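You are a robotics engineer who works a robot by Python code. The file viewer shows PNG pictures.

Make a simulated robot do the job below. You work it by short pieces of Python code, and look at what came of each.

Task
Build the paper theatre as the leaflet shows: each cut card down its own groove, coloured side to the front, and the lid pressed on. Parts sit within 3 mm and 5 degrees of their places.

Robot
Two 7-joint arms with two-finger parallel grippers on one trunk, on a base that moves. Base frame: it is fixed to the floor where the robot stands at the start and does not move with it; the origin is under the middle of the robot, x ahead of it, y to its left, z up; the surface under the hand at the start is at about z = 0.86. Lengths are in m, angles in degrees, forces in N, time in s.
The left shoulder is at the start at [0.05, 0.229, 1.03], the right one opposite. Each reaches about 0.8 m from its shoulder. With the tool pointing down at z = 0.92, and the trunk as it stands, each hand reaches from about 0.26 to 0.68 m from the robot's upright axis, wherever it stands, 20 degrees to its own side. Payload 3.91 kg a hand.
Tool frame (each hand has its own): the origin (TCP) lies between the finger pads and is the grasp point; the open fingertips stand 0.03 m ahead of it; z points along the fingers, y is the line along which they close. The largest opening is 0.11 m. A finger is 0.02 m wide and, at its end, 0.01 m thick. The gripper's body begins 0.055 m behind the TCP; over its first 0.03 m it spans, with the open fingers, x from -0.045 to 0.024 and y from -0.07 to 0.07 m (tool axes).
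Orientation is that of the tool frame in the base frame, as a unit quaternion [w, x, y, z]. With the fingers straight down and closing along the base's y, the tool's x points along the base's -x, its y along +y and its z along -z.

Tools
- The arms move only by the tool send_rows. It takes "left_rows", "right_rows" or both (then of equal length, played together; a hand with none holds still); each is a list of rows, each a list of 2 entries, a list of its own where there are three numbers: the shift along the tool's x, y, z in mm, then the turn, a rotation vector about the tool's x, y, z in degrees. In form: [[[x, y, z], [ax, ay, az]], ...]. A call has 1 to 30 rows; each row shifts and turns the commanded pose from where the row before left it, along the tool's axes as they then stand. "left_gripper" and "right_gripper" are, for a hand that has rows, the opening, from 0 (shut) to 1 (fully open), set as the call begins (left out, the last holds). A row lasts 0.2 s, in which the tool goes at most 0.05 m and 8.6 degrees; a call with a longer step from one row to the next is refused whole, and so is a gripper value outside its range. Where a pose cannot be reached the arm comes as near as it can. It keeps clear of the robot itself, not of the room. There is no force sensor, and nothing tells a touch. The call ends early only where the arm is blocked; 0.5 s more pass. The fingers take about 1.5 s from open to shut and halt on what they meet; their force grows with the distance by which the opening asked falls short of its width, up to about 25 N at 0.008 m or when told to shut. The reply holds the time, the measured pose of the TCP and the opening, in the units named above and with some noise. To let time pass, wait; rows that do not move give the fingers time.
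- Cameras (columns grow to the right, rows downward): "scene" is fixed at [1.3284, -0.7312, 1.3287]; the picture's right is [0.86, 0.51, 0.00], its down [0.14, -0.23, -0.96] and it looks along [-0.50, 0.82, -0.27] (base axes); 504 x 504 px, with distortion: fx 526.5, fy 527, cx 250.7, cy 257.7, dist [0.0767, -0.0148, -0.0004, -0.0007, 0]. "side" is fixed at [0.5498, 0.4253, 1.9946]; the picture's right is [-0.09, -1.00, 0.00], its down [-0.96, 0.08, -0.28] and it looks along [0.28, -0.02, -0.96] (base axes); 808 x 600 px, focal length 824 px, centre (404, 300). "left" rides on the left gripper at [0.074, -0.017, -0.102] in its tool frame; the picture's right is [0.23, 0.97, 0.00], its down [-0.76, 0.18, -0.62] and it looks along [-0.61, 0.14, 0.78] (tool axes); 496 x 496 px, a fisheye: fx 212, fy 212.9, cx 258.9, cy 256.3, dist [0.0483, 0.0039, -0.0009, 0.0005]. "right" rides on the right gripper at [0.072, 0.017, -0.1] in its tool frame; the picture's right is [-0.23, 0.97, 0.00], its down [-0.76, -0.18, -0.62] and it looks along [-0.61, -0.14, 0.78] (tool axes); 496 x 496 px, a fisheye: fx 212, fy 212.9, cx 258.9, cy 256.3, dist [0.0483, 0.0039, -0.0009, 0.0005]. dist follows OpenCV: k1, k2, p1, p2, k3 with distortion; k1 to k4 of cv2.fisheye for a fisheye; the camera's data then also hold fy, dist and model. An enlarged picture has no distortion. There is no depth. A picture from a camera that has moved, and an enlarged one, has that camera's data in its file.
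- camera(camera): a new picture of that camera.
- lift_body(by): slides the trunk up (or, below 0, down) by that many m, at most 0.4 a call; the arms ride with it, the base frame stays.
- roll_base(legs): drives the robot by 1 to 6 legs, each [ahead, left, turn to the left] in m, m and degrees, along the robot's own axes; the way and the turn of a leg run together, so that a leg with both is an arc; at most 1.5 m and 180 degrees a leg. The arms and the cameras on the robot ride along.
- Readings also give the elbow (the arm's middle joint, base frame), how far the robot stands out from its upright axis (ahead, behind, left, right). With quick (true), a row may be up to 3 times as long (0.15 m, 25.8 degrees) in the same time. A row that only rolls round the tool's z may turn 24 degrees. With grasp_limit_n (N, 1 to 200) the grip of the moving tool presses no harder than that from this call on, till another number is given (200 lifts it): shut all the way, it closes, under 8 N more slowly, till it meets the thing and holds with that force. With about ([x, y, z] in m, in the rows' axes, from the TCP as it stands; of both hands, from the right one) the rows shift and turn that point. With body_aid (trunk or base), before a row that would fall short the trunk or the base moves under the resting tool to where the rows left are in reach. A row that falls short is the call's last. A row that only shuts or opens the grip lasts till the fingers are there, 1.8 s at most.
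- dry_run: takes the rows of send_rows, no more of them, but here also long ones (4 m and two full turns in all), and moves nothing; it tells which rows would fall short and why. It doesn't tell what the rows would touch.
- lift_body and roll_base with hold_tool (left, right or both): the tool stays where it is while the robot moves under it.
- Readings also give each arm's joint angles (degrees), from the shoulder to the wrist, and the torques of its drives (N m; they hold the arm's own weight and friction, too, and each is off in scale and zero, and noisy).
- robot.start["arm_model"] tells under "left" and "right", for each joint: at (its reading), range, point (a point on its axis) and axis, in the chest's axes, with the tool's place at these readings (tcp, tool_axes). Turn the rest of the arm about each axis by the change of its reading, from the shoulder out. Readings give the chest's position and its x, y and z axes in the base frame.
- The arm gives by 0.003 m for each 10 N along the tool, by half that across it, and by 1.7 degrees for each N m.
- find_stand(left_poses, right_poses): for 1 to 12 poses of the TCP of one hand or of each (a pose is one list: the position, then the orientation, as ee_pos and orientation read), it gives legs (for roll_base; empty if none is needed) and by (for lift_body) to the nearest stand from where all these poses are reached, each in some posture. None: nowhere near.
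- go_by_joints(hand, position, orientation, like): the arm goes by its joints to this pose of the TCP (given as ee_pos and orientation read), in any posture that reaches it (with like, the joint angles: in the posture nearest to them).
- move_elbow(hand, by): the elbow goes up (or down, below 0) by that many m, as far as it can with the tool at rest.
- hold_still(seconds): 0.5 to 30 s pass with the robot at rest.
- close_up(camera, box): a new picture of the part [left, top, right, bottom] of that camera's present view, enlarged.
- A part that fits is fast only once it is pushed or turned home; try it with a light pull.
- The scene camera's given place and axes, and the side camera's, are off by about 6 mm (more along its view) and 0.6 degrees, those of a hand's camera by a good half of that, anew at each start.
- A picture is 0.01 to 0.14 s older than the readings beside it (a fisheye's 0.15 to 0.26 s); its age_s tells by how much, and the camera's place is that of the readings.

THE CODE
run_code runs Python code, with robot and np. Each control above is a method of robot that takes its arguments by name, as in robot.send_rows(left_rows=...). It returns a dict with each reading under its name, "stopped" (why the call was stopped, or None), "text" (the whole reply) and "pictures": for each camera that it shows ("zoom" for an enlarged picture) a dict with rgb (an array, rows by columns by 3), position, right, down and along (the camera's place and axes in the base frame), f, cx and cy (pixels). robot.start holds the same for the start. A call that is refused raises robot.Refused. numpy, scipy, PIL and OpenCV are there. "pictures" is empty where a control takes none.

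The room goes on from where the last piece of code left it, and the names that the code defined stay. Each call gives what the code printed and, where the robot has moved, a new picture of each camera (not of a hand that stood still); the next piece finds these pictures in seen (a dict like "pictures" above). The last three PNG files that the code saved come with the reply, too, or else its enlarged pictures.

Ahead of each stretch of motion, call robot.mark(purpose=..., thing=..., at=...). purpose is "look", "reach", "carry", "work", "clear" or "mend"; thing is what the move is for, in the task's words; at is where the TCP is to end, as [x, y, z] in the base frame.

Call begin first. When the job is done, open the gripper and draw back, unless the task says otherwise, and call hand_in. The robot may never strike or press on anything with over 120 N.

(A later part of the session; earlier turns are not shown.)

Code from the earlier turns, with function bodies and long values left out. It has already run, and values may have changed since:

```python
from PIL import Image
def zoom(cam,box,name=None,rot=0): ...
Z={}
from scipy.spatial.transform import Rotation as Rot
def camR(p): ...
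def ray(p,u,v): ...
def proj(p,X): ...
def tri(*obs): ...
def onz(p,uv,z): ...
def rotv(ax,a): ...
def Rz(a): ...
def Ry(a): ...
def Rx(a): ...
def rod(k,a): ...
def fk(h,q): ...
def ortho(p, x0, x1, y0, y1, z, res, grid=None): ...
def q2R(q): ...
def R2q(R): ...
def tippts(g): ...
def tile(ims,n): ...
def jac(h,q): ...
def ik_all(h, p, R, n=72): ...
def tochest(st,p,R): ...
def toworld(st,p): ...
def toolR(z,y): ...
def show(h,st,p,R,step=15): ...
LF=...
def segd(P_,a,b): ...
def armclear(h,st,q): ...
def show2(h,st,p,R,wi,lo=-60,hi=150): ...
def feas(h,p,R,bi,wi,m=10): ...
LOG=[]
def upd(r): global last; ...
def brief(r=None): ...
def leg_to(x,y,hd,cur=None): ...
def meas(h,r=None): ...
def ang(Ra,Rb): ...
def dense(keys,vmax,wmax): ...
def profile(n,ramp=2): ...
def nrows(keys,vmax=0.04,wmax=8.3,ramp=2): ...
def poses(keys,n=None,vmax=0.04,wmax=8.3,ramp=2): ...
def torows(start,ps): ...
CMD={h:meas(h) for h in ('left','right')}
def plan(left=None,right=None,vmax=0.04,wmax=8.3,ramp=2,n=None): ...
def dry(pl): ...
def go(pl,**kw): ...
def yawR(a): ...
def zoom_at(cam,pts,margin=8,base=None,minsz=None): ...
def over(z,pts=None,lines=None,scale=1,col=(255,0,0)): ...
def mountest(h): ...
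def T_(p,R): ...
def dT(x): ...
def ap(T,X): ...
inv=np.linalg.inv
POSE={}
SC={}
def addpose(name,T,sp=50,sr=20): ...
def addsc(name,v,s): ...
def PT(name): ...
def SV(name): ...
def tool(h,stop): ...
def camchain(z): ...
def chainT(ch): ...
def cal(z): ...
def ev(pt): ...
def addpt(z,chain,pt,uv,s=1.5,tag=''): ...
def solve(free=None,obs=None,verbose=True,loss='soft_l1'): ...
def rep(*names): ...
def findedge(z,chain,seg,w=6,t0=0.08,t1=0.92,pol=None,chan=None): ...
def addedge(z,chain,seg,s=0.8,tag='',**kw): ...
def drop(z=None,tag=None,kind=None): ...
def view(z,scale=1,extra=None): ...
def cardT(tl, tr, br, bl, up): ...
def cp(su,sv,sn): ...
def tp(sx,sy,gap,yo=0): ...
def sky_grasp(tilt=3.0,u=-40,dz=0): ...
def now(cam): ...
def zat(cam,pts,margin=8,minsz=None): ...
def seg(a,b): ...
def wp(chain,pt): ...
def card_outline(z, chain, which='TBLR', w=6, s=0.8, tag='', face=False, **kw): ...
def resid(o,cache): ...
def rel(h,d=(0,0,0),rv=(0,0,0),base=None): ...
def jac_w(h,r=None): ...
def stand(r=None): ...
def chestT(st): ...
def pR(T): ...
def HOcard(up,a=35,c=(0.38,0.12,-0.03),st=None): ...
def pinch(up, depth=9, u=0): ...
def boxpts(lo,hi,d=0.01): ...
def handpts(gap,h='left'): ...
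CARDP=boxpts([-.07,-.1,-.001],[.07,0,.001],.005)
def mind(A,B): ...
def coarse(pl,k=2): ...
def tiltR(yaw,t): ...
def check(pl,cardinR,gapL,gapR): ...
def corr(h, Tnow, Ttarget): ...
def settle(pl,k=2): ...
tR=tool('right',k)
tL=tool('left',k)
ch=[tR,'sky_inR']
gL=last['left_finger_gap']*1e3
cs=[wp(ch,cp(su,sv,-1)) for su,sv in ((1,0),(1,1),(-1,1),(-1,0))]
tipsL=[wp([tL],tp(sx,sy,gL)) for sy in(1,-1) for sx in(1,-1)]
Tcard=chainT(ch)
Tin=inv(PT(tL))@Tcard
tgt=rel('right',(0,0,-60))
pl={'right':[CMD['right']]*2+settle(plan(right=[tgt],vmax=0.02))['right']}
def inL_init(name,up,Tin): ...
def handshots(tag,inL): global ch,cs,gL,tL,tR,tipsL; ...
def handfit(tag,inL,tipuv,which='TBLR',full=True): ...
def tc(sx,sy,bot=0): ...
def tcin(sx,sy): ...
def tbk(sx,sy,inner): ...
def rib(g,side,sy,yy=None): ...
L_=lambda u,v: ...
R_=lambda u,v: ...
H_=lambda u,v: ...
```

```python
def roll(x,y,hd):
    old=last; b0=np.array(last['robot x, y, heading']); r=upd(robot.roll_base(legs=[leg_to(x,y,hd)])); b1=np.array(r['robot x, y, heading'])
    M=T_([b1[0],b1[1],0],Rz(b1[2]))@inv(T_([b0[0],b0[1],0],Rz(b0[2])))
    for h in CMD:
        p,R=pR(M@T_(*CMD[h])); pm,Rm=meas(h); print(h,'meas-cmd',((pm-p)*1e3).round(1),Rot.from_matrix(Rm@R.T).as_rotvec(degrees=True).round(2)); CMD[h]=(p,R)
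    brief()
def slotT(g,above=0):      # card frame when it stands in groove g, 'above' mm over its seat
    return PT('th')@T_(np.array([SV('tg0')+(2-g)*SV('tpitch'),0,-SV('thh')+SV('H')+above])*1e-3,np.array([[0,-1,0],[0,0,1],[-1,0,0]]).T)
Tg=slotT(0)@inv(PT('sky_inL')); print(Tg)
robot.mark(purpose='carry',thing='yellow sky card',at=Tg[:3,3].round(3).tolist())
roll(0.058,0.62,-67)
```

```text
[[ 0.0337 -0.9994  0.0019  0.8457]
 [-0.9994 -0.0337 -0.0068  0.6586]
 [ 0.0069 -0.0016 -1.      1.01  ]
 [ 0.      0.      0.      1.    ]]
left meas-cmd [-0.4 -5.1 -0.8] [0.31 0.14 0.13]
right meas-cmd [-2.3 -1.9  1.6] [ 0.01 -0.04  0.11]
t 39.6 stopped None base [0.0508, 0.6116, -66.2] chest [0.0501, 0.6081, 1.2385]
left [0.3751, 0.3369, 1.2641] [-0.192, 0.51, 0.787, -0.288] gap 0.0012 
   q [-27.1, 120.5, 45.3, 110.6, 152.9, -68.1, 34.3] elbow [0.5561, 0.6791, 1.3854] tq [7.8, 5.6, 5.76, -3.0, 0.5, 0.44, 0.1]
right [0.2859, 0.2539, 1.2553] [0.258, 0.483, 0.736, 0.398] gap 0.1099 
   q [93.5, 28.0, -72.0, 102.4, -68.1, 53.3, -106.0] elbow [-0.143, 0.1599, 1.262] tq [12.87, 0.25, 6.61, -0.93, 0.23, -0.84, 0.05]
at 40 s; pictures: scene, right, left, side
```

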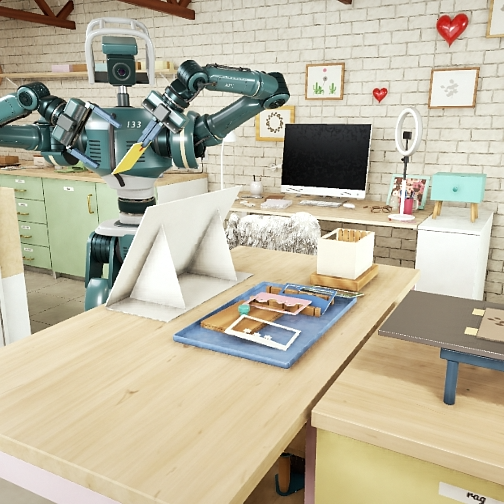

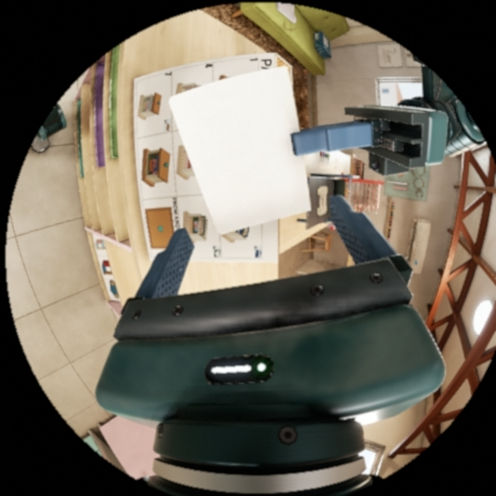

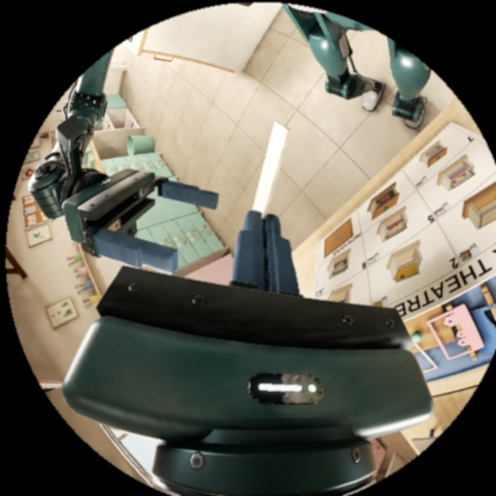

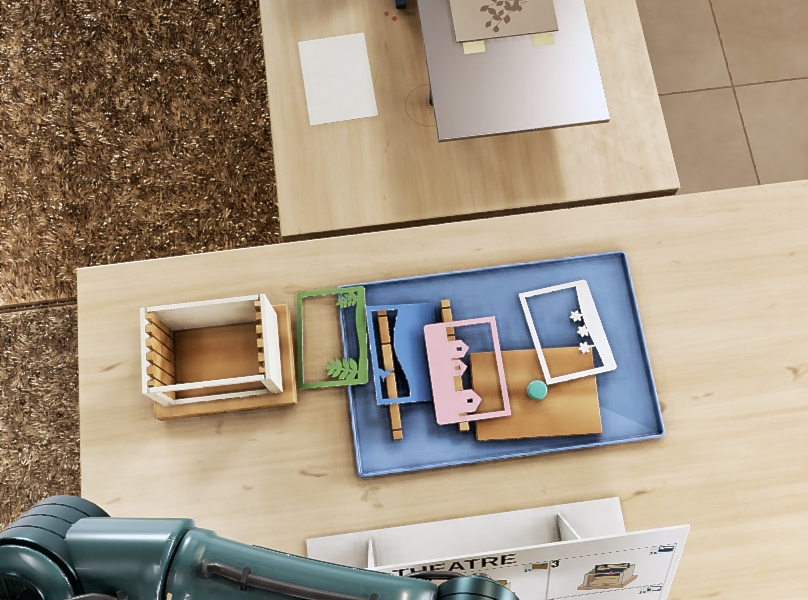

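```python
for h in CMD: CMD[h]=meas(h)
st=stand()
def chestpose(p,R,st=None): return pR(chestT(st or stand())@T_(p,R))
hov=pR(slotT(0,101+30)@inv(PT('sky_inL'))); print(hov[0])
keysL=[([0.50,0.33,1.285],yawR(55)@Rx(18)),([0.68,0.46,1.27],yawR(115)),([0.815,0.62,1.18],yawR(168)),hov]
RDY=chestpose([0.45,-0.27,0.05],yawR(-50))
keysR=[chestpose([0.45,-0.12,0.04],tiltR(25,20)),RDY]
pl=settle(plan(left=keysL,right=keysR))
def checkL(pl,inL):
    a=[];c=[];TH=ap(PT('th'),boxpts([-.055,-.08,-.1],[.055,.08,0]))
    for i,(p,R) in enumerate(pl['left']):
        C=np.vstack([ap(T_(p,R)@inL,CARDP),ap(T_(p,R),handpts(0.002))]); HR=ap(T_(*(pl['right'][i] if 'right' in pl else CMD['right'])),handpts(0.11,'right'))
        a.append([mind(C,LF),mind(C,TH),mind(C,HR)])
    print('leaflet, theatre, other hand',np.min(a,0).round(3))
checkL(pl,PT('sky_inL')); dry(pl)
for i in (4,8,12,16,len(pl['left'])-1): print(i,pl['left'][i][0]); show2('left',st,*pl['left'][i],0,0,120)
```

```text
[0.8457 0.6587 1.141 ]
leaflet, theatre, other hand [0.038 0.03  0.061]
25 rows: every row is in reach
4 [0.4805 0.33   1.2842]
   60 1 [-13. 133.  26.  98. 147. -75.  47.] 14 0.098
   90 0 [ 138.   62. -111.   98.  126.  -90.   64.] 25 0.098
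   90 1 [-42. 118.  69.  98. 126. -90.  64.] 24 0.098
   120 0 [  93.   58.  -50.   98.  108. -111.   74.] 4 0.082
8 [0.577  0.3625 1.2821]
   60 1 [-13. 132.  19.  88. 137. -83.  67.] 15 0.093
   90 0 [ 144.   64. -120.   88.  116. -100.   80.] 15 0.093
   90 1 [ -36.  116.   60.   88.  116. -100.   80.] 15 0.093
12 [0.6669 0.4476 1.272 ]
   60 1 [ -7. 130.   5.  81. 130. -92.  83.] 17 0.131
   90 0 [ 158.   68. -139.   81.  109. -109.   93.] 6 0.131
   90 1 [ -22.  112.   41.   81.  109. -109.   93.] 6 0.131
16 [0.7514 0.5392 1.2358]
   30 1 [-10. 140. -29.  71. 152. -79.  83.] 7 0.181
   60 1 [ -1. 124. -11.  71. 126. -91.  96.] 23 0.181
   90 1 [  -3.  107.   16.   71.  103. -107.  104.] 8 0.181
24 [0.8457 0.6587 1.141 ]
   30 1 [-17. 121. -36.  48. 150. -78. 104.] 14 0.187
   60 1 [ -4. 110. -20.  48. 121. -86. 112.] 29 0.183
   90 1 [  5.  99.  -1.  48.  94. -98. 116.] 17 0.169
   120 0 [  45.   86.  -13.   48.   66. -110.  114.] 5 0.142
at 40 s; pictures: scene, side
```

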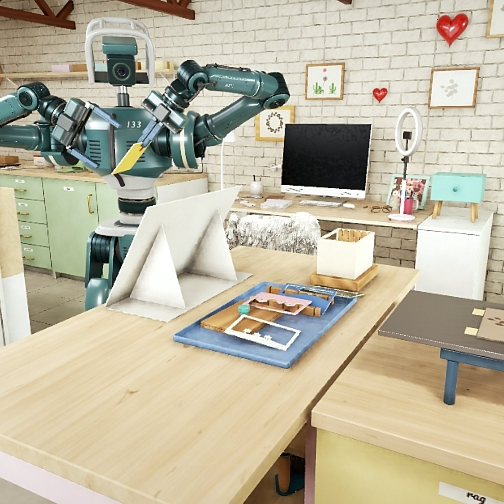

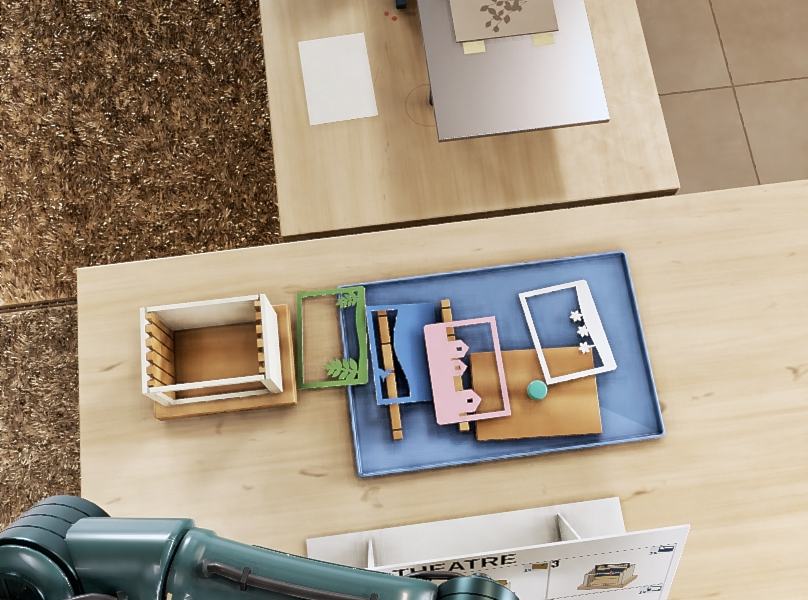

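```python
hov=pR(slotT(0,101+15)@inv(PT('sky_inL')))
keysL=[([0.50,0.33,1.29],yawR(55)@Rx(18)),([0.68,0.46,1.27],yawR(115)),([0.825,0.635,1.175],yawR(171)),hov]
pl=settle(plan(left=keysL,right=keysR)); checkL(pl,PT('sky_inL'))
if dry(pl)['text']=='every row is in reach': go(pl); brief()
```

```text
leaflet, theatre, other hand [0.041 0.015 0.061]
25 rows: every row is in reach
left meas-cmd mm [ 0.5 -2.3 -0.4] deg [-0.26  0.1  -0.15]
right meas-cmd mm [ 0.1  0.1 -1. ] deg [-0.03 -0.11 -0.04]
t 44.7 stopped None base [0.0509, 0.6117, -66.2] chest [0.0526, 0.6083, 1.2399]
left [0.8462, 0.6563, 1.1256] [0.004, 0.718, -0.696, 0.004] gap 0.0012 
   q [-3.0, 108.7, -20.2, 49.8, 119.8, -85.2, 113.4] elbow [0.5615, 0.7537, 1.3309] tq [4.91, 17.27, 4.14, -2.52, -0.02, 0.09, 0.05]
right [-0.0152, 0.0875, 1.2875] [0.0, 0.974, -0.227, 0.001] gap 0.1099 
   q [129.9, 47.6, -103.2, 87.8, -63.7, 107.5, 1.4] elbow [-0.2663, 0.2241, 1.3782] tq [10.98, -3.32, 5.49, -2.32, -0.07, -0.02, -0.02]
at 45 s; pictures: scene, right, left, side
```

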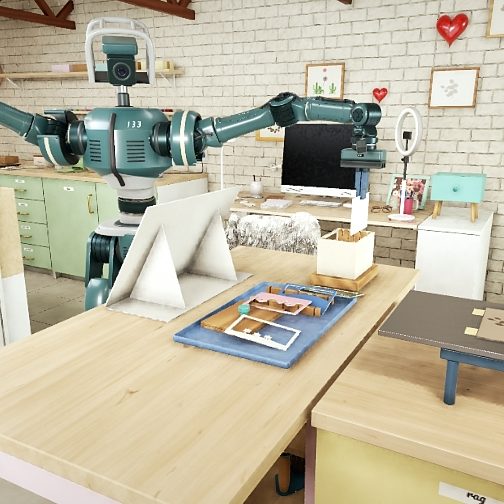

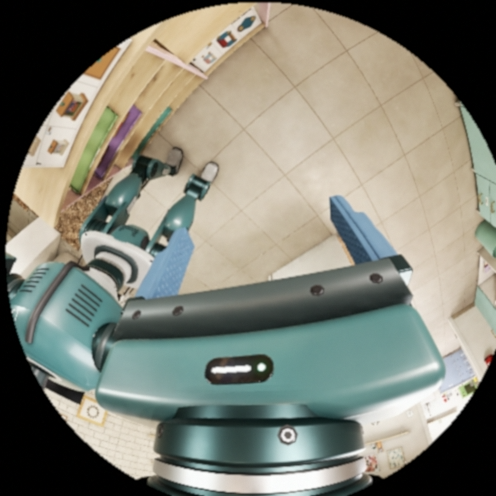

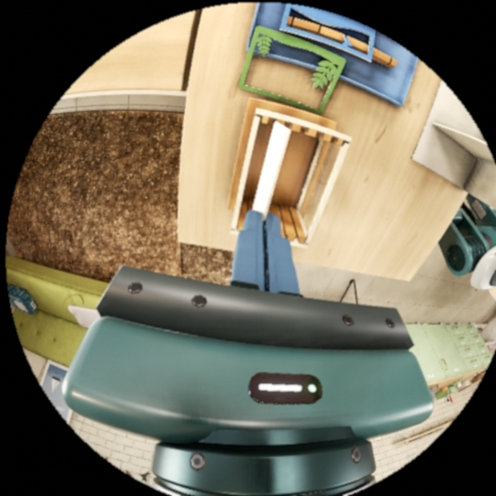

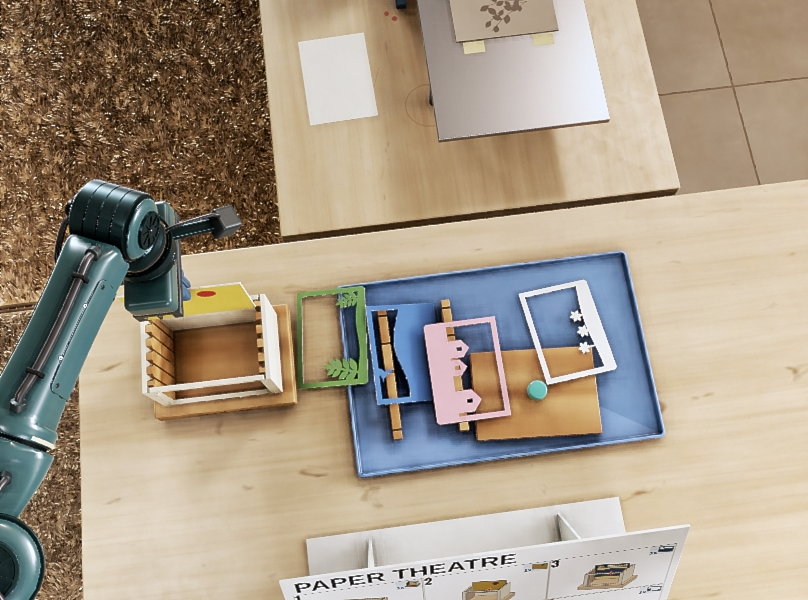

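```python
def thlines():
    T=PT('th'); f=lambda p:ap(T,ev(p))
    L=[[f(tc(1,1)),f(tc(1,-1)),f(tc(-1,-1)),f(tc(-1,1)),f(tc(1,1))]]
    for g in range(5):
        for s in(1,-1):
            for sy in(1,-1): L.append([f(rib(g,s,sy)),f(rib(g,s,sy,73.5))])
    return L
def insshots(tag,inL):
    global tL,ch,cs
    k=len(LOG)-1; tL=tool('left',k); ch=[tL,inL]
    cs=[wp(ch,cp(su,sv,1)) for su,sv in ((1,0),(1,1),(-1,1),(-1,0))]
    top=[wp(['th'],tc(sx,sy)) for sx,sy in((1,-1),(-1,-1),(1,1),(-1,1))]
    if (cal(now('left'))['position'][1]>0.658): top=top[2:]+top[:2]
    Z[tag+'ln']=zat('left',top[:2],6); Z[tag+'lf']=zat('left',top[2:],8); Z[tag+'sd']=zat('side',top+cs,6); Z[tag+'sc']=zat('scene',top+cs,6)
    ex=thlines()+[cs+cs[:1]]
    tile([view(Z[tag+'ln'],1.5,extra=ex),view(Z[tag+'lf'],1.5,extra=ex)],2).save('a.png'); view(Z[tag+'sd'],1.5,extra=ex).save('b.png'); view(Z[tag+'sc'],2,extra=ex).save('c.png')
insshots('i1','sky_inL')
```

```text
at 45 s; pictures: a.png, b.png, c.png
```

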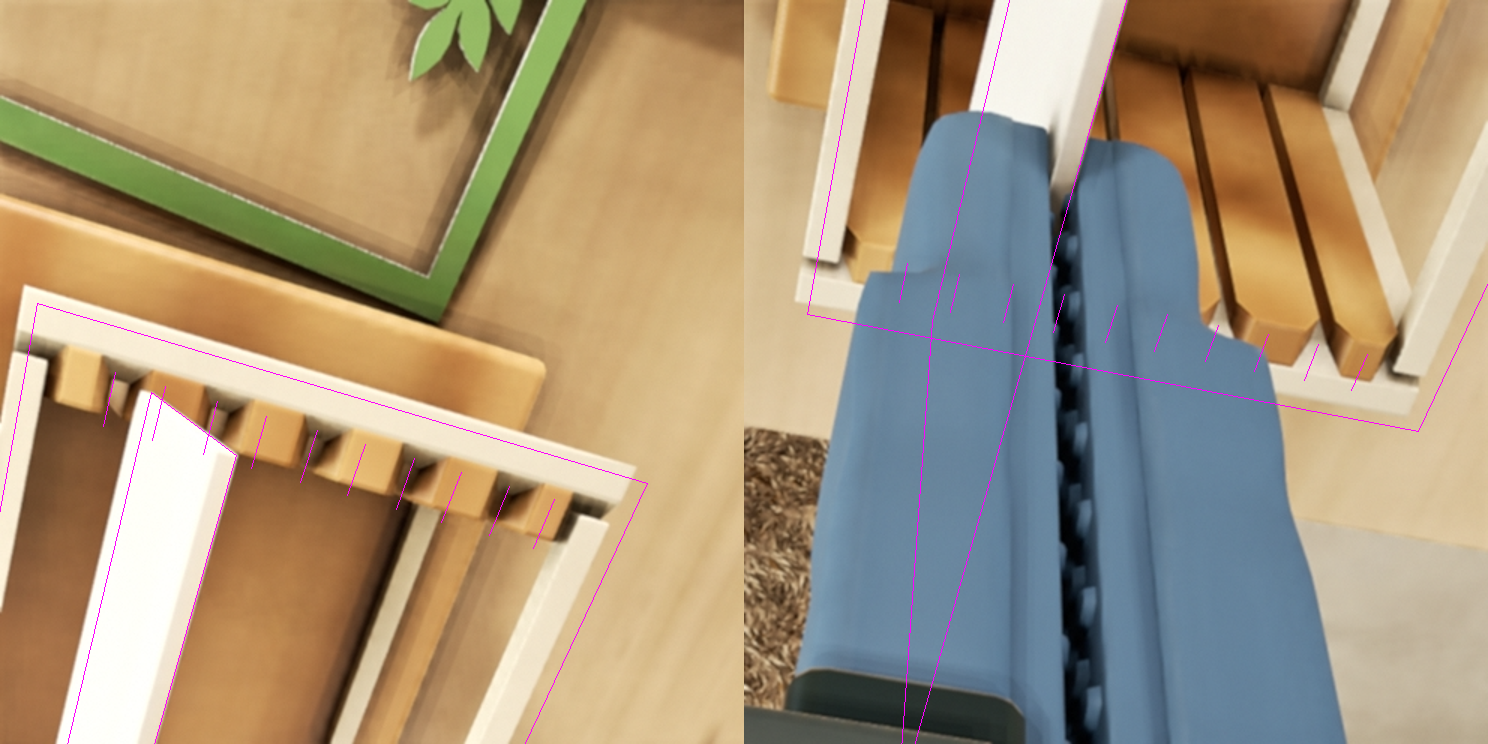

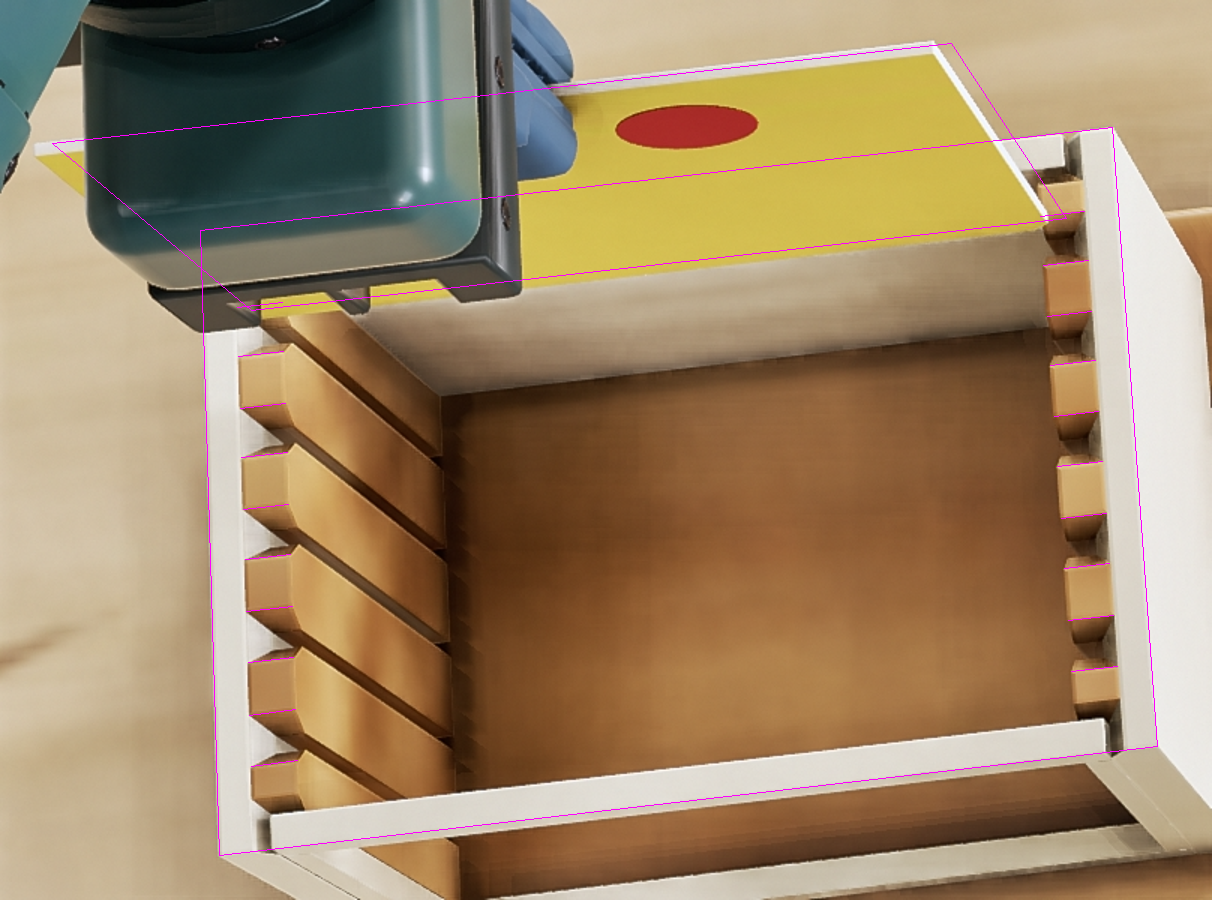

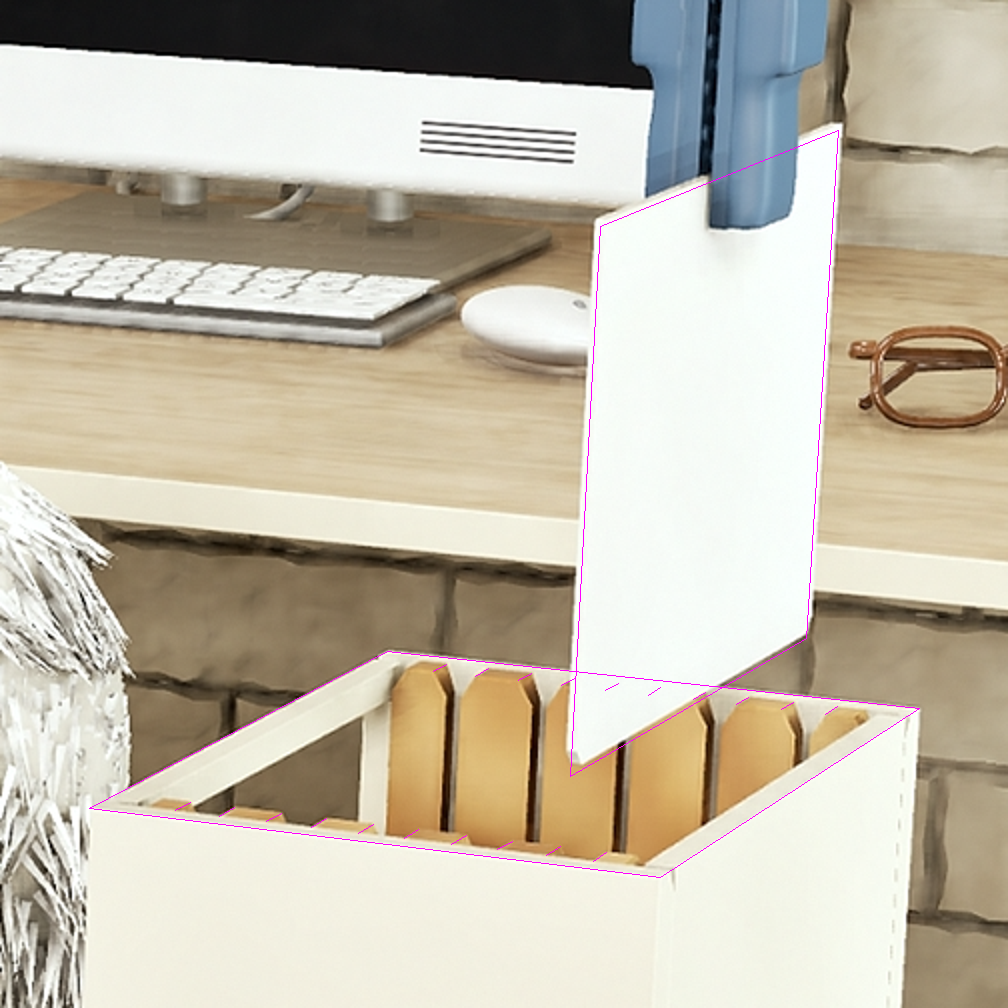

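```python
U=lambda u,v,s=1.5,o=0:((u-o+.5)/s-.5,(v+.5)/s-.5)
z=Z['i1ln']
for pt,uv in ((tc(1,-1),(24,286)),(tc(-1,-1),(636,466)),(tbk(1,-1,0),(14,352)),(tbk(1,-1,1),(47,360)),(tbk(-1,-1,1),(580,513)),(tbk(-1,-1,0),(610,522))): addpt(z,['th'],pt,U(*uv),1.2,'i1ln')
z=Z['i1lf']
for pt,uv in ((tc(1,1),(795,300)),(tc(-1,1),(1408,415)),(tbk(1,1,0),(803,257)),(tbk(1,1,1),(839,263))): addpt(z,['th'],pt,U(*uv,o=744),1.5,'i1lf')
z=Z['i1sd']; addpt(z,ch,cp(1,0,1),U(935,53),1.2,'i1sd'); addpt(z,ch,cp(-1,0,1),U(36,155),1.2,'i1sd')
POSE[tL]['s'][:3]=1.3
solve(verbose=False)
addedge(z,ch,seg(cp(1,1,1),cp(-1,1,1)),w=5,t0=0.05,t1=0.6,tag='i1sd B',chan=[0,0,1]); addedge(z,ch,seg(cp(1,0,1),cp(1,1,1)),w=4,tag='i1sd R',chan=[0,0,1])
z=Z['i1sc']; card_outline(z,ch,'BLR',w=3,tag='i1sc ')
z=Z['i1ln']; addedge(z,ch,seg(cp(1,0,1),cp(-1,0,1)),w=6,t0=0.02,t1=0.3,tag='i1 T'); addedge(z,ch,seg(cp(1,1,-1),cp(-1,1,-1)),w=6,t0=0.04,t1=0.4,tag='i1 B')
solve(); rep('th',tL,'sky_inL','Xleft','ta','tb','thh','tyi','tpitch','W','H')
def cardvs(g,ch):
    T=inv(slotT(g))@chainT(ch); print('card vs seat: bottom corners (u,v,n) mm',(ap(T,[[-.0697,-.1003,0],[.0697,-.1003,0]])*1e3+[0,100.3,0]).round(2).tolist(),'rot',Rot.from_matrix(T[:3,:3]).as_rotvec(degrees=True).round(2)); return T
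cardvs(0,ch)
ex=thlines(); tile([view(Z['i1ln'],1.5,extra=ex),view(Z['i1lf'],1.5,extra=ex)],2).save('a.png')
```

```text
rms 0.55 n 211
th x [-0.51  1.47  4.77 -0.   -0.01  0.14] sd [0.84 1.17 0.88 0.05 0.05 0.08] pos [0.8104 0.6575 0.9898]
left@15 x [-1.13  1.29 -0.82 -0.06  0.04  0.05] sd [1.15 0.85 0.84 0.11 0.11 0.1 ] pos [0.8449 0.6574 1.1264]
sky_inL x [-0.32 -1.73 -0.01 -0.06 -0.11 -0.29] sd [0.17 0.35 0.13 0.14 0.13 0.13] pos [-0.0012 -0.      0.0205]
Xleft x [-2.24  0.1  -2.62 -0.03  0.13  0.18] sd [0.4  0.42 0.45 0.13 0.13 0.11] pos [ 0.075  -0.0195 -0.1041]
ta 55.11 [0.1236]
tb 79.3 [0.1823]
thh 100.68 [0.4072]
tyi 70.52 [0.1669]
tpitch 18.01 [0.0707]
W 139.2 [0.2539]
H 100.15 [0.2062]
card vs seat: bottom corners (u,v,n) mm [[-68.78, 116.2, 1.65], [70.62, 117.17, 2.18]] rot [-0.14 -0.22  0.4 ]
at 45 s; pictures: a.png
```

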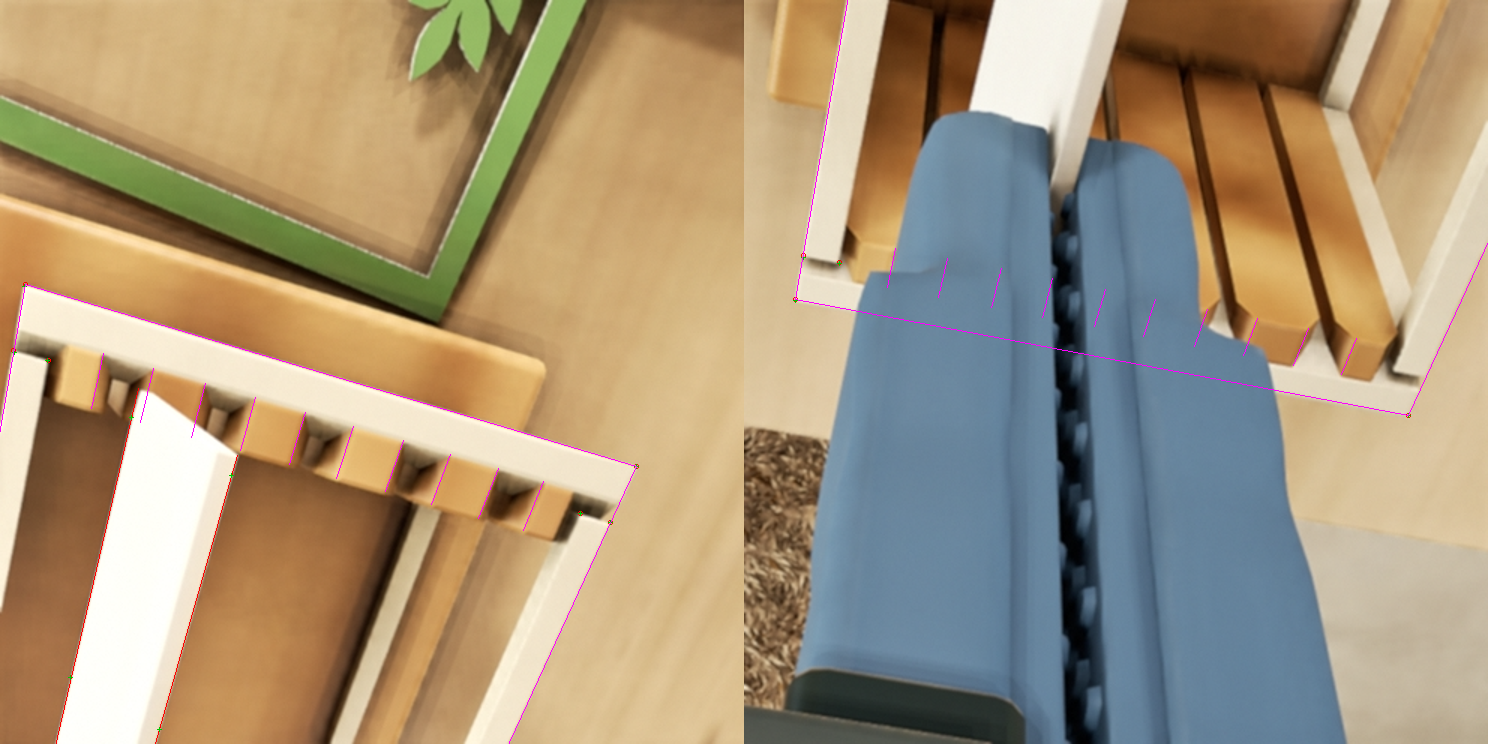

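```python
def goal(g,above,inL,Tnow=None): return corr('left',PT(tL) if Tnow is None else Tnow,slotT(g,above)@inv(PT(inL)))
robot.mark(purpose='carry',thing='yellow sky card',at=goal(0,0,'sky_inL')[0].round(3).tolist())
pl={'left':[goal(0,a,'sky_inL') for a in (112,106,101,96,91,85,77,68,60,54,51,51,51)]}
OFF=inv(T_(*CMD['left']))@PT(tL)
go(pl); brief()
insshots('i2','sky_inL')
```

```text
left meas-cmd mm [ 1.3 -3.4  0.8] deg [-0.42  0.14 -0.2 ]
t 47.4 stopped None base [0.0509, 0.6116, -66.2] chest [0.0523, 0.6082, 1.2398]
left [0.8488, 0.6557, 1.0612] [0.002, 0.719, -0.695, 0.003] gap 0.0013 
   q [-5.4, 102.6, -19.7, 50.9, 116.3, -79.1, 114.9] elbow [0.5726, 0.7562, 1.2998] tq [4.32, 16.44, 4.44, -3.12, -0.21, 0.49, 0.15]
right [-0.0154, 0.0874, 1.2875] [0.0, 0.974, -0.226, 0.001] gap 0.1099 
   q [129.9, 47.6, -103.2, 87.9, -63.8, 107.5, 1.3] elbow [-0.2611, 0.2237, 1.3825] tq [10.95, -3.39, 5.4, -2.43, 0.02, -0.01, 0.01]
at 47 s; pictures: scene, left, side, a.png, b.png, c.png
```

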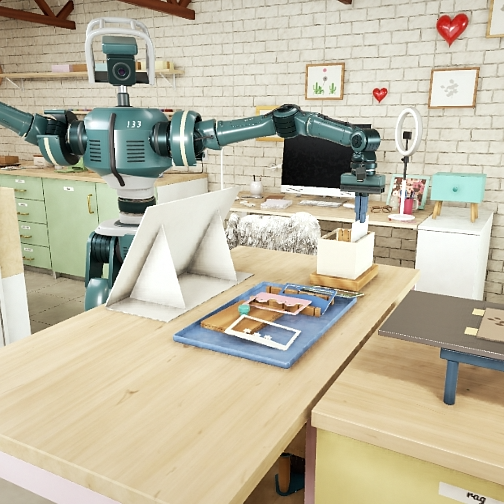

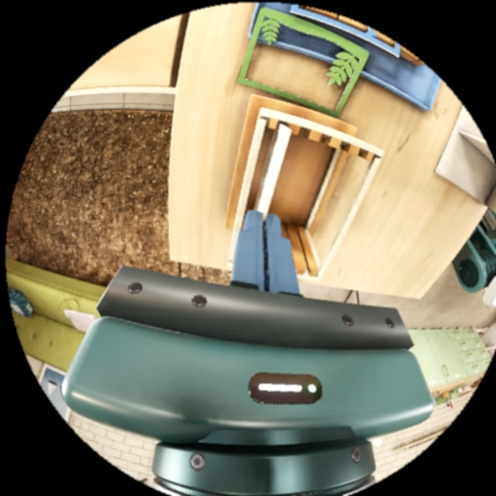

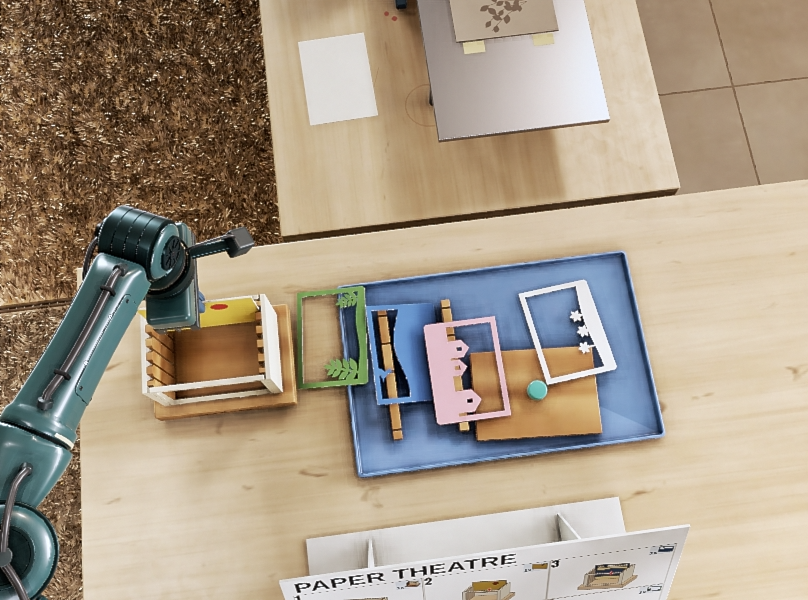

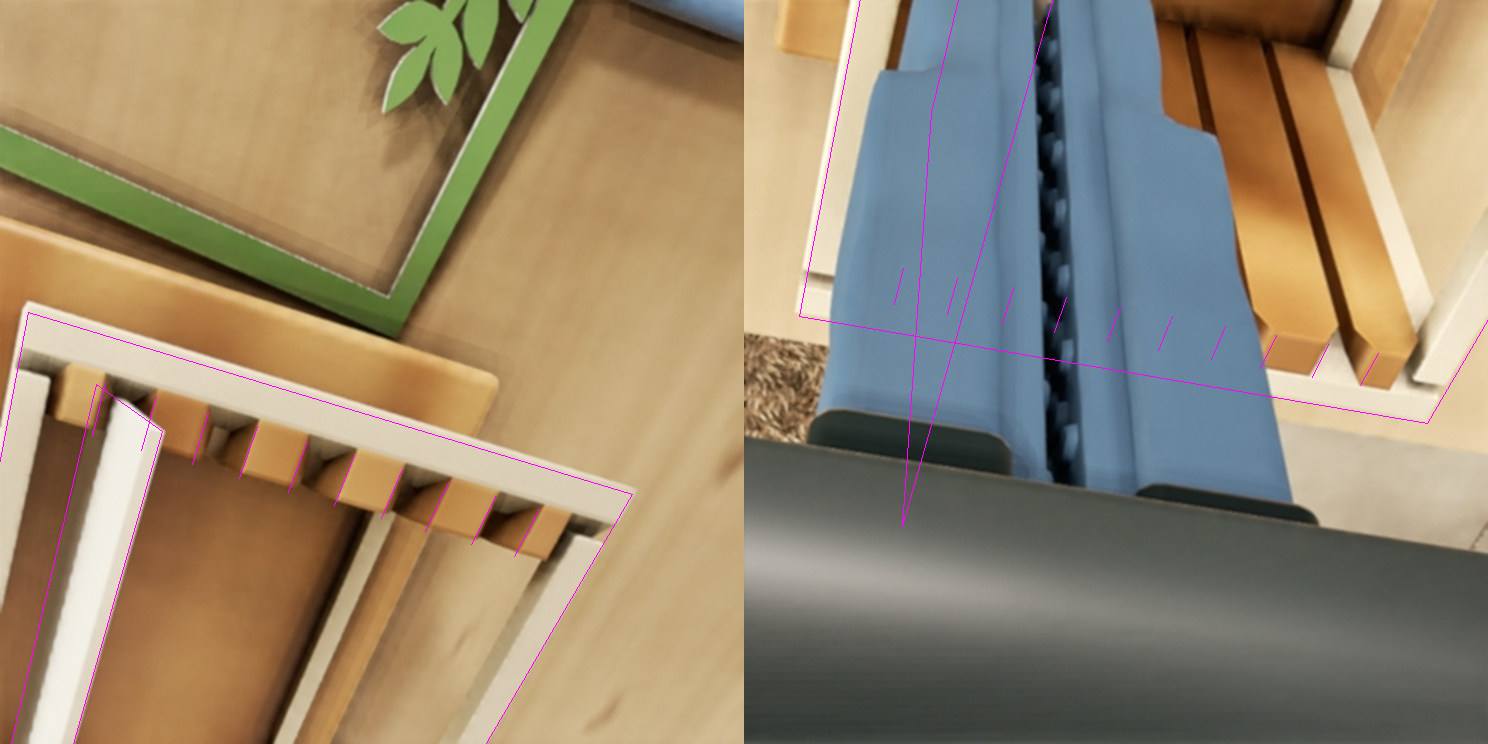

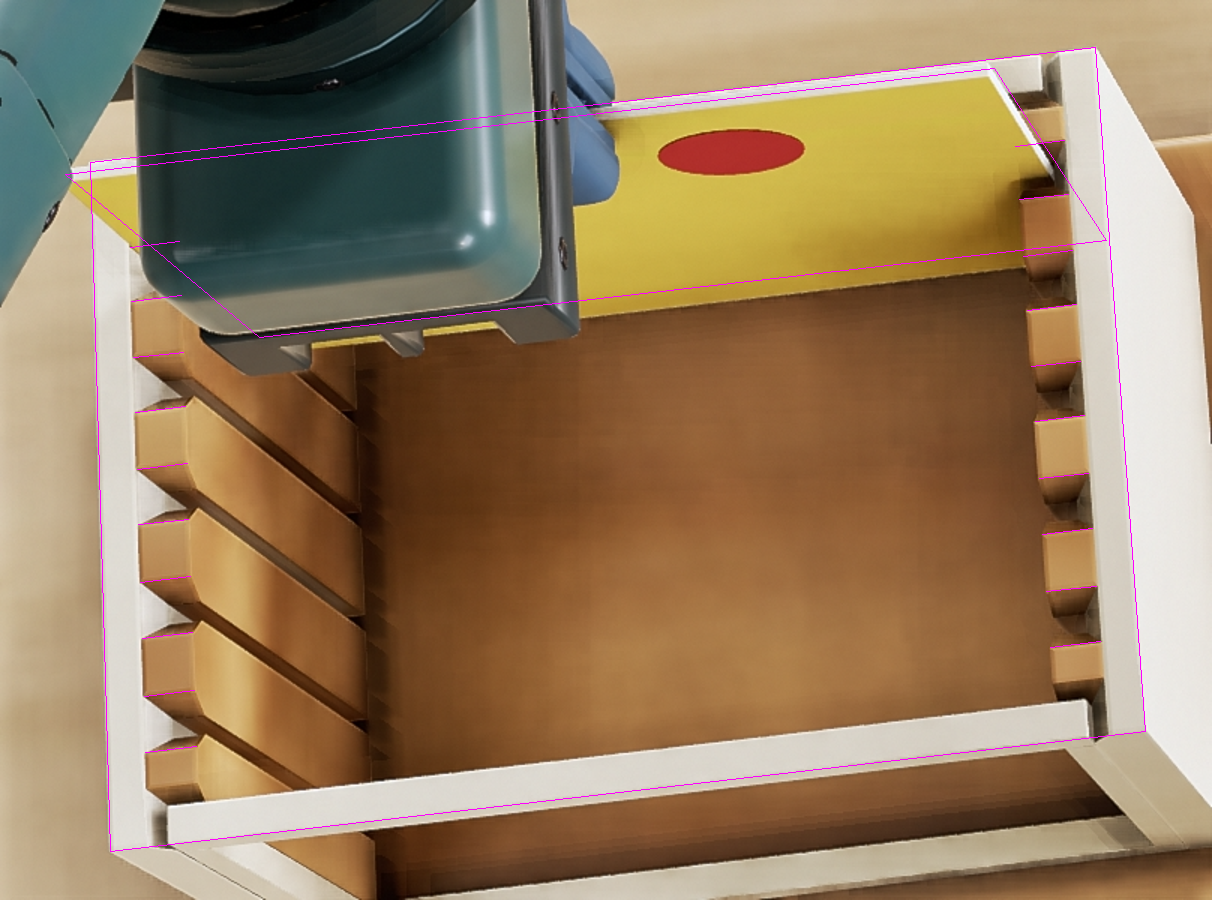

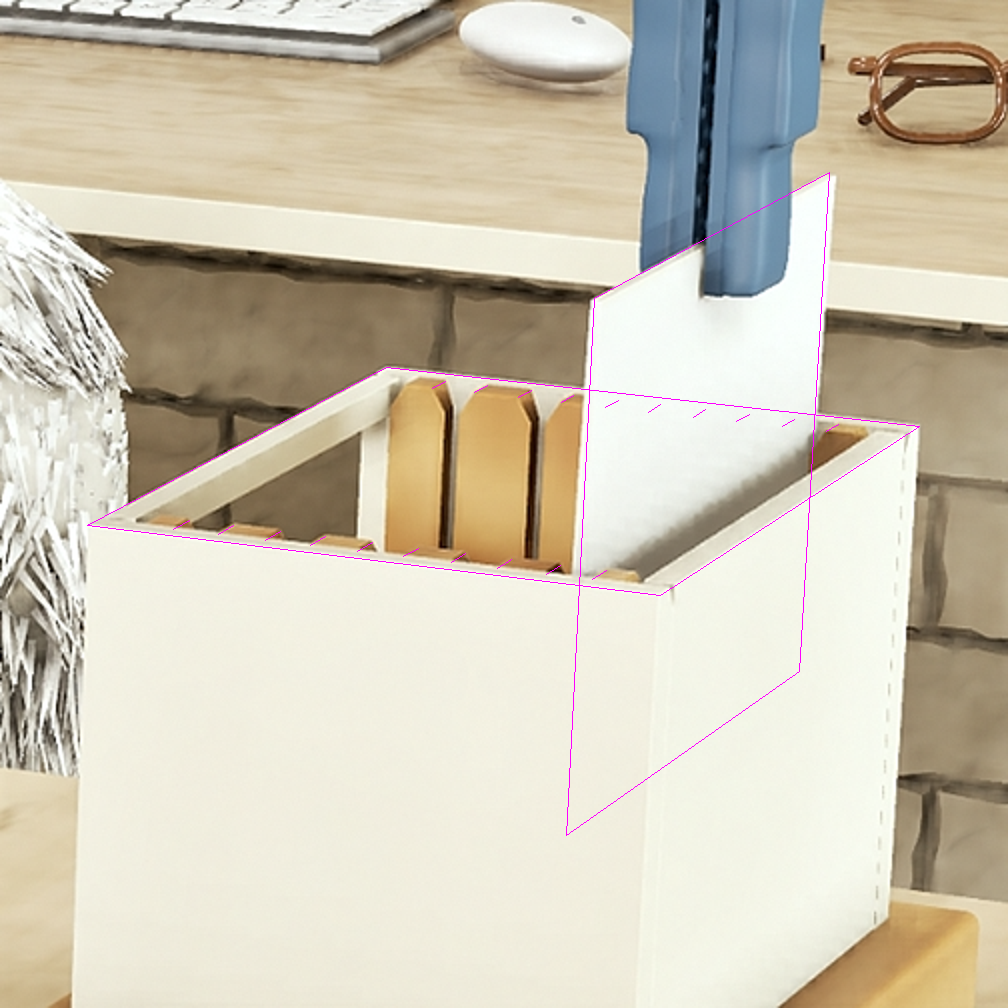

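```python
z=Z['i2ln']
for pt,uv in ((tc(1,-1),(27,301)),(tc(-1,-1),(637,489)),(tbk(1,-1,1),(51,379)),(tbk(-1,-1,1),(575,533))): addpt(z,['th'],pt,U(*uv),1.2,'i2ln')
addpt(Z['i2lf'],['th'],tc(1,1),U(795,312,o=744),1.5,'i2lf'); addpt(Z['i2lf'],['th'],tc(-1,1),U(1424,420,o=744),2,'i2lf')
POSE[tL]['s'][:3]=1.3
addpose('sky_inL2',PT('sky_inL'),[1,1,0.2],[1,0.5,1]); ch=[tL,'sky_inL2']
solve(free=[tL],verbose=False)
addedge(z,ch,seg(cp(1,0,1),cp(-1,0,1)),w=6,t0=0.02,t1=0.3,tag='i2 T')
z=Z['i2sd']; addpt(z,ch,cp(1,0,1),U(990,77),1.2,'i2sd')
addedge(z,ch,seg(cp(1,1,1),cp(-1,1,1)),w=16,t0=0.12,t1=0.6,tag='i2sd B'); addedge(z,ch,seg(cp(1,0,1),cp(-1,0,1)),w=6,t0=0.02,t1=0.35,tag='i2sd T',chan=[0,0,1])
z=Z['i2sc']; addedge(z,ch,seg(cp(1,0,1),cp(1,1,1)),w=3,t0=0.03,t1=0.45,tag='i2sc'); addedge(z,ch,seg(cp(-1,0,-1),cp(-1,1,-1)),w=3,t0=0.03,t1=0.45,tag='i2sc')
solve(free=[tL,'sky_inL2']); rep(tL,'sky_inL2'); cardvs(0,ch)
print('true-cmd now',(PT(tL)[:3,3]-CMD['left'][0])*1e3, 'before',CMD['left'][1]@OFF[:3,3]*1e3)
cs=[wp(ch,cp(su,sv,1)) for su,sv in ((1,0),(1,1),(-1,1),(-1,0))]
zz=zat('left',cs[:2],minsz=60); view(zz,2,extra=[cs+cs[:1]]).save('a.png'); view(Z['i2sd'],1.5).save('b.png')
```

```text
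rms 0.42 n 12
left@16 x [-1.22  0.71  0.61  0.02 -0.04 -0.11] sd [0.2  0.17 0.33 0.11 0.11 0.08] pos [0.848  0.6569 1.0606]
sky_inL2 x [ 0.38 -0.14  0.05 -1.11 -0.17  0.08] sd [0.29 0.6  0.13 0.15 0.11 0.49] pos [-0.0008  0.      0.0206]
card vs seat: bottom corners (u,v,n) mm [[-68.34, 50.55, 0.34], [71.06, 50.93, 0.5]] rot [-1.08 -0.07  0.16]
true-cmd now [ 0.5412 -2.2323  0.2199] before [-0.8161 -1.2582  0.351 ]
at 47 s; pictures: a.png, b.png
```

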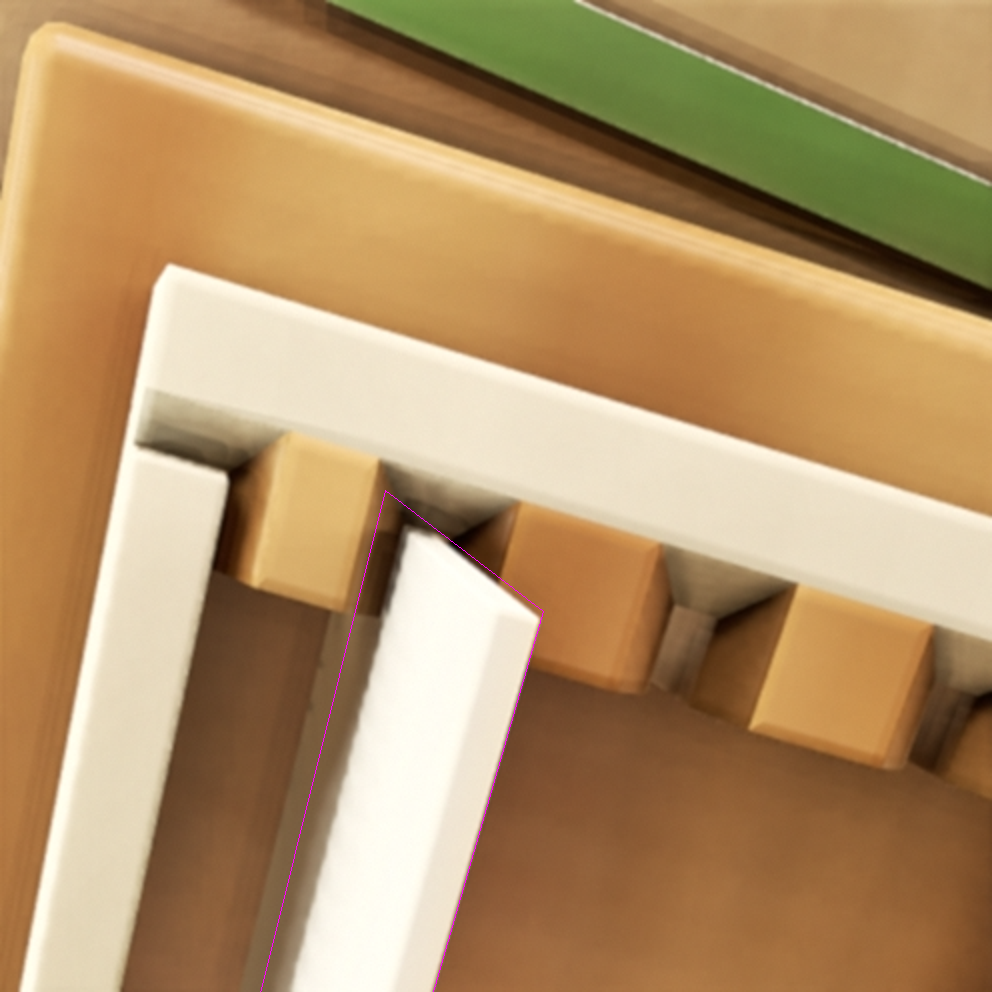

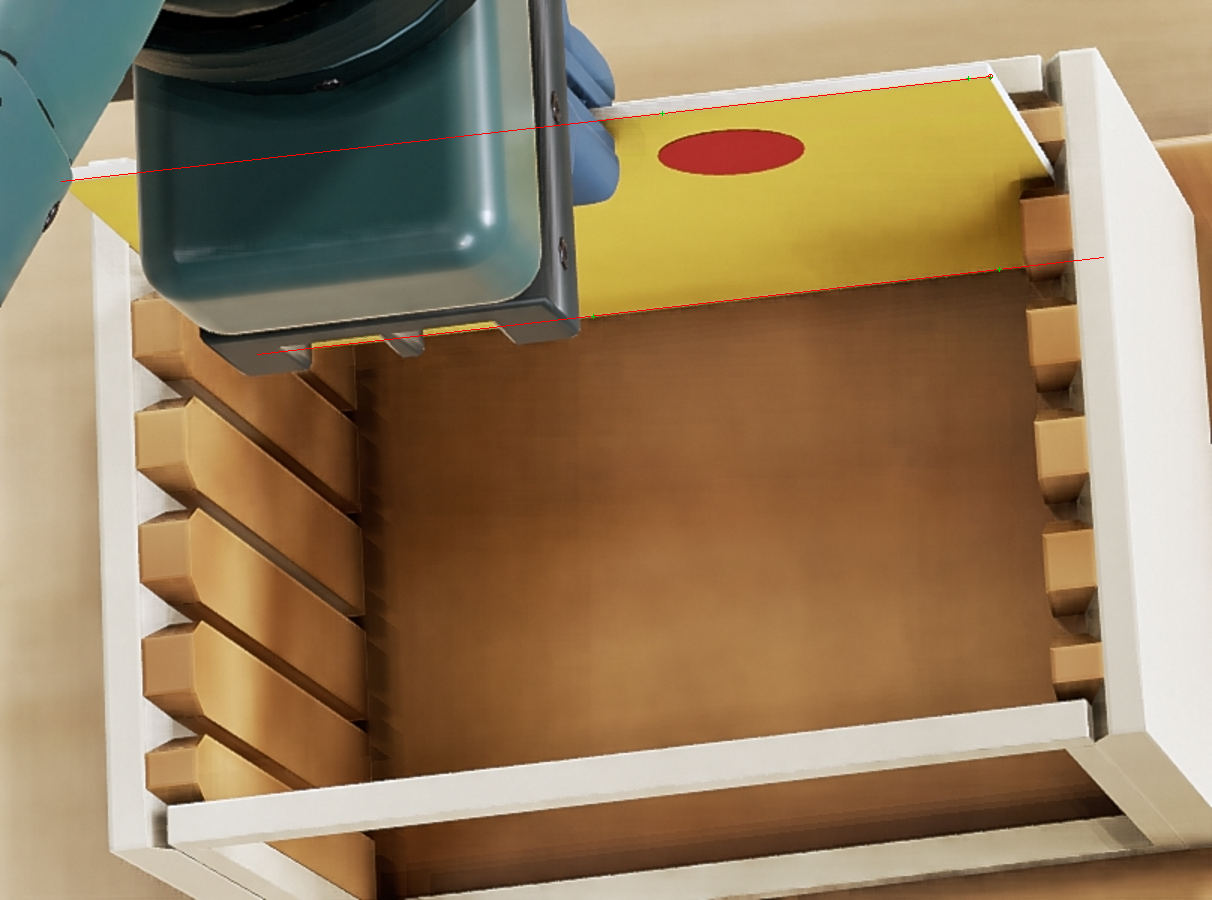

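```python
pl={'left':[goal(0,a,'sky_inL') for a in (48,42,34,26,19,14,12,12,12)]}
go(pl); brief()
def quickfit(tag,inL,g,w=14):
    # tool pose against the theatre from the left camera's view of the rim
    global tL,ch
    k=len(LOG)-1; tL=tool('left',k); ch=[tL,inL]; POSE[tL]['s'][:3]=2
    top=[wp(['th'],tc(sx,sy)) for sx,sy in((1,-1),(-1,-1),(1,1),(-1,1))]; sy=-1
    if (cal(now('left'))['position'][1]>0.658): top=top[2:]+top[:2]; sy=1
    z=Z[tag+'ln']=zat('left',top[:2],10); z2=Z[tag+'la']=zat('left',top,4)
    return z,z2,sy
z,z2,sy=quickfit('i3','sky_inL',0)
tile([view(z,1.5,extra=thlines()),view(z2,1.5,extra=thlines())],2).save('a.png')
```

```text
left meas-cmd mm [ 1.6 -2.7  0.6] deg [-0.32 -0.37 -0.26]
t 49.5 stopped None base [0.0509, 0.6116, -66.2] chest [0.0515, 0.6086, 1.2374]
left [0.8477, 0.6573, 1.0221] [-0.002, 0.718, -0.696, 0.005] gap 0.0012 
   q [-6.4, 100.2, -22.0, 52.3, 116.2, -74.2, 115.3] elbow [0.5718, 0.7604, 1.2806] tq [4.29, 16.47, 4.53, -3.14, -0.08, 0.09, 0.12]
right [-0.0151, 0.0874, 1.2875] [0.0, 0.974, -0.226, 0.001] gap 0.1099 
   q [130.0, 47.5, -103.1, 87.6, -63.7, 107.7, 1.2] elbow [-0.263, 0.2221, 1.3788] tq [10.83, -3.36, 5.43, -2.61, 0.01, -0.01, 0.02]
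at 49 s; pictures: scene, left, side, a.png
```

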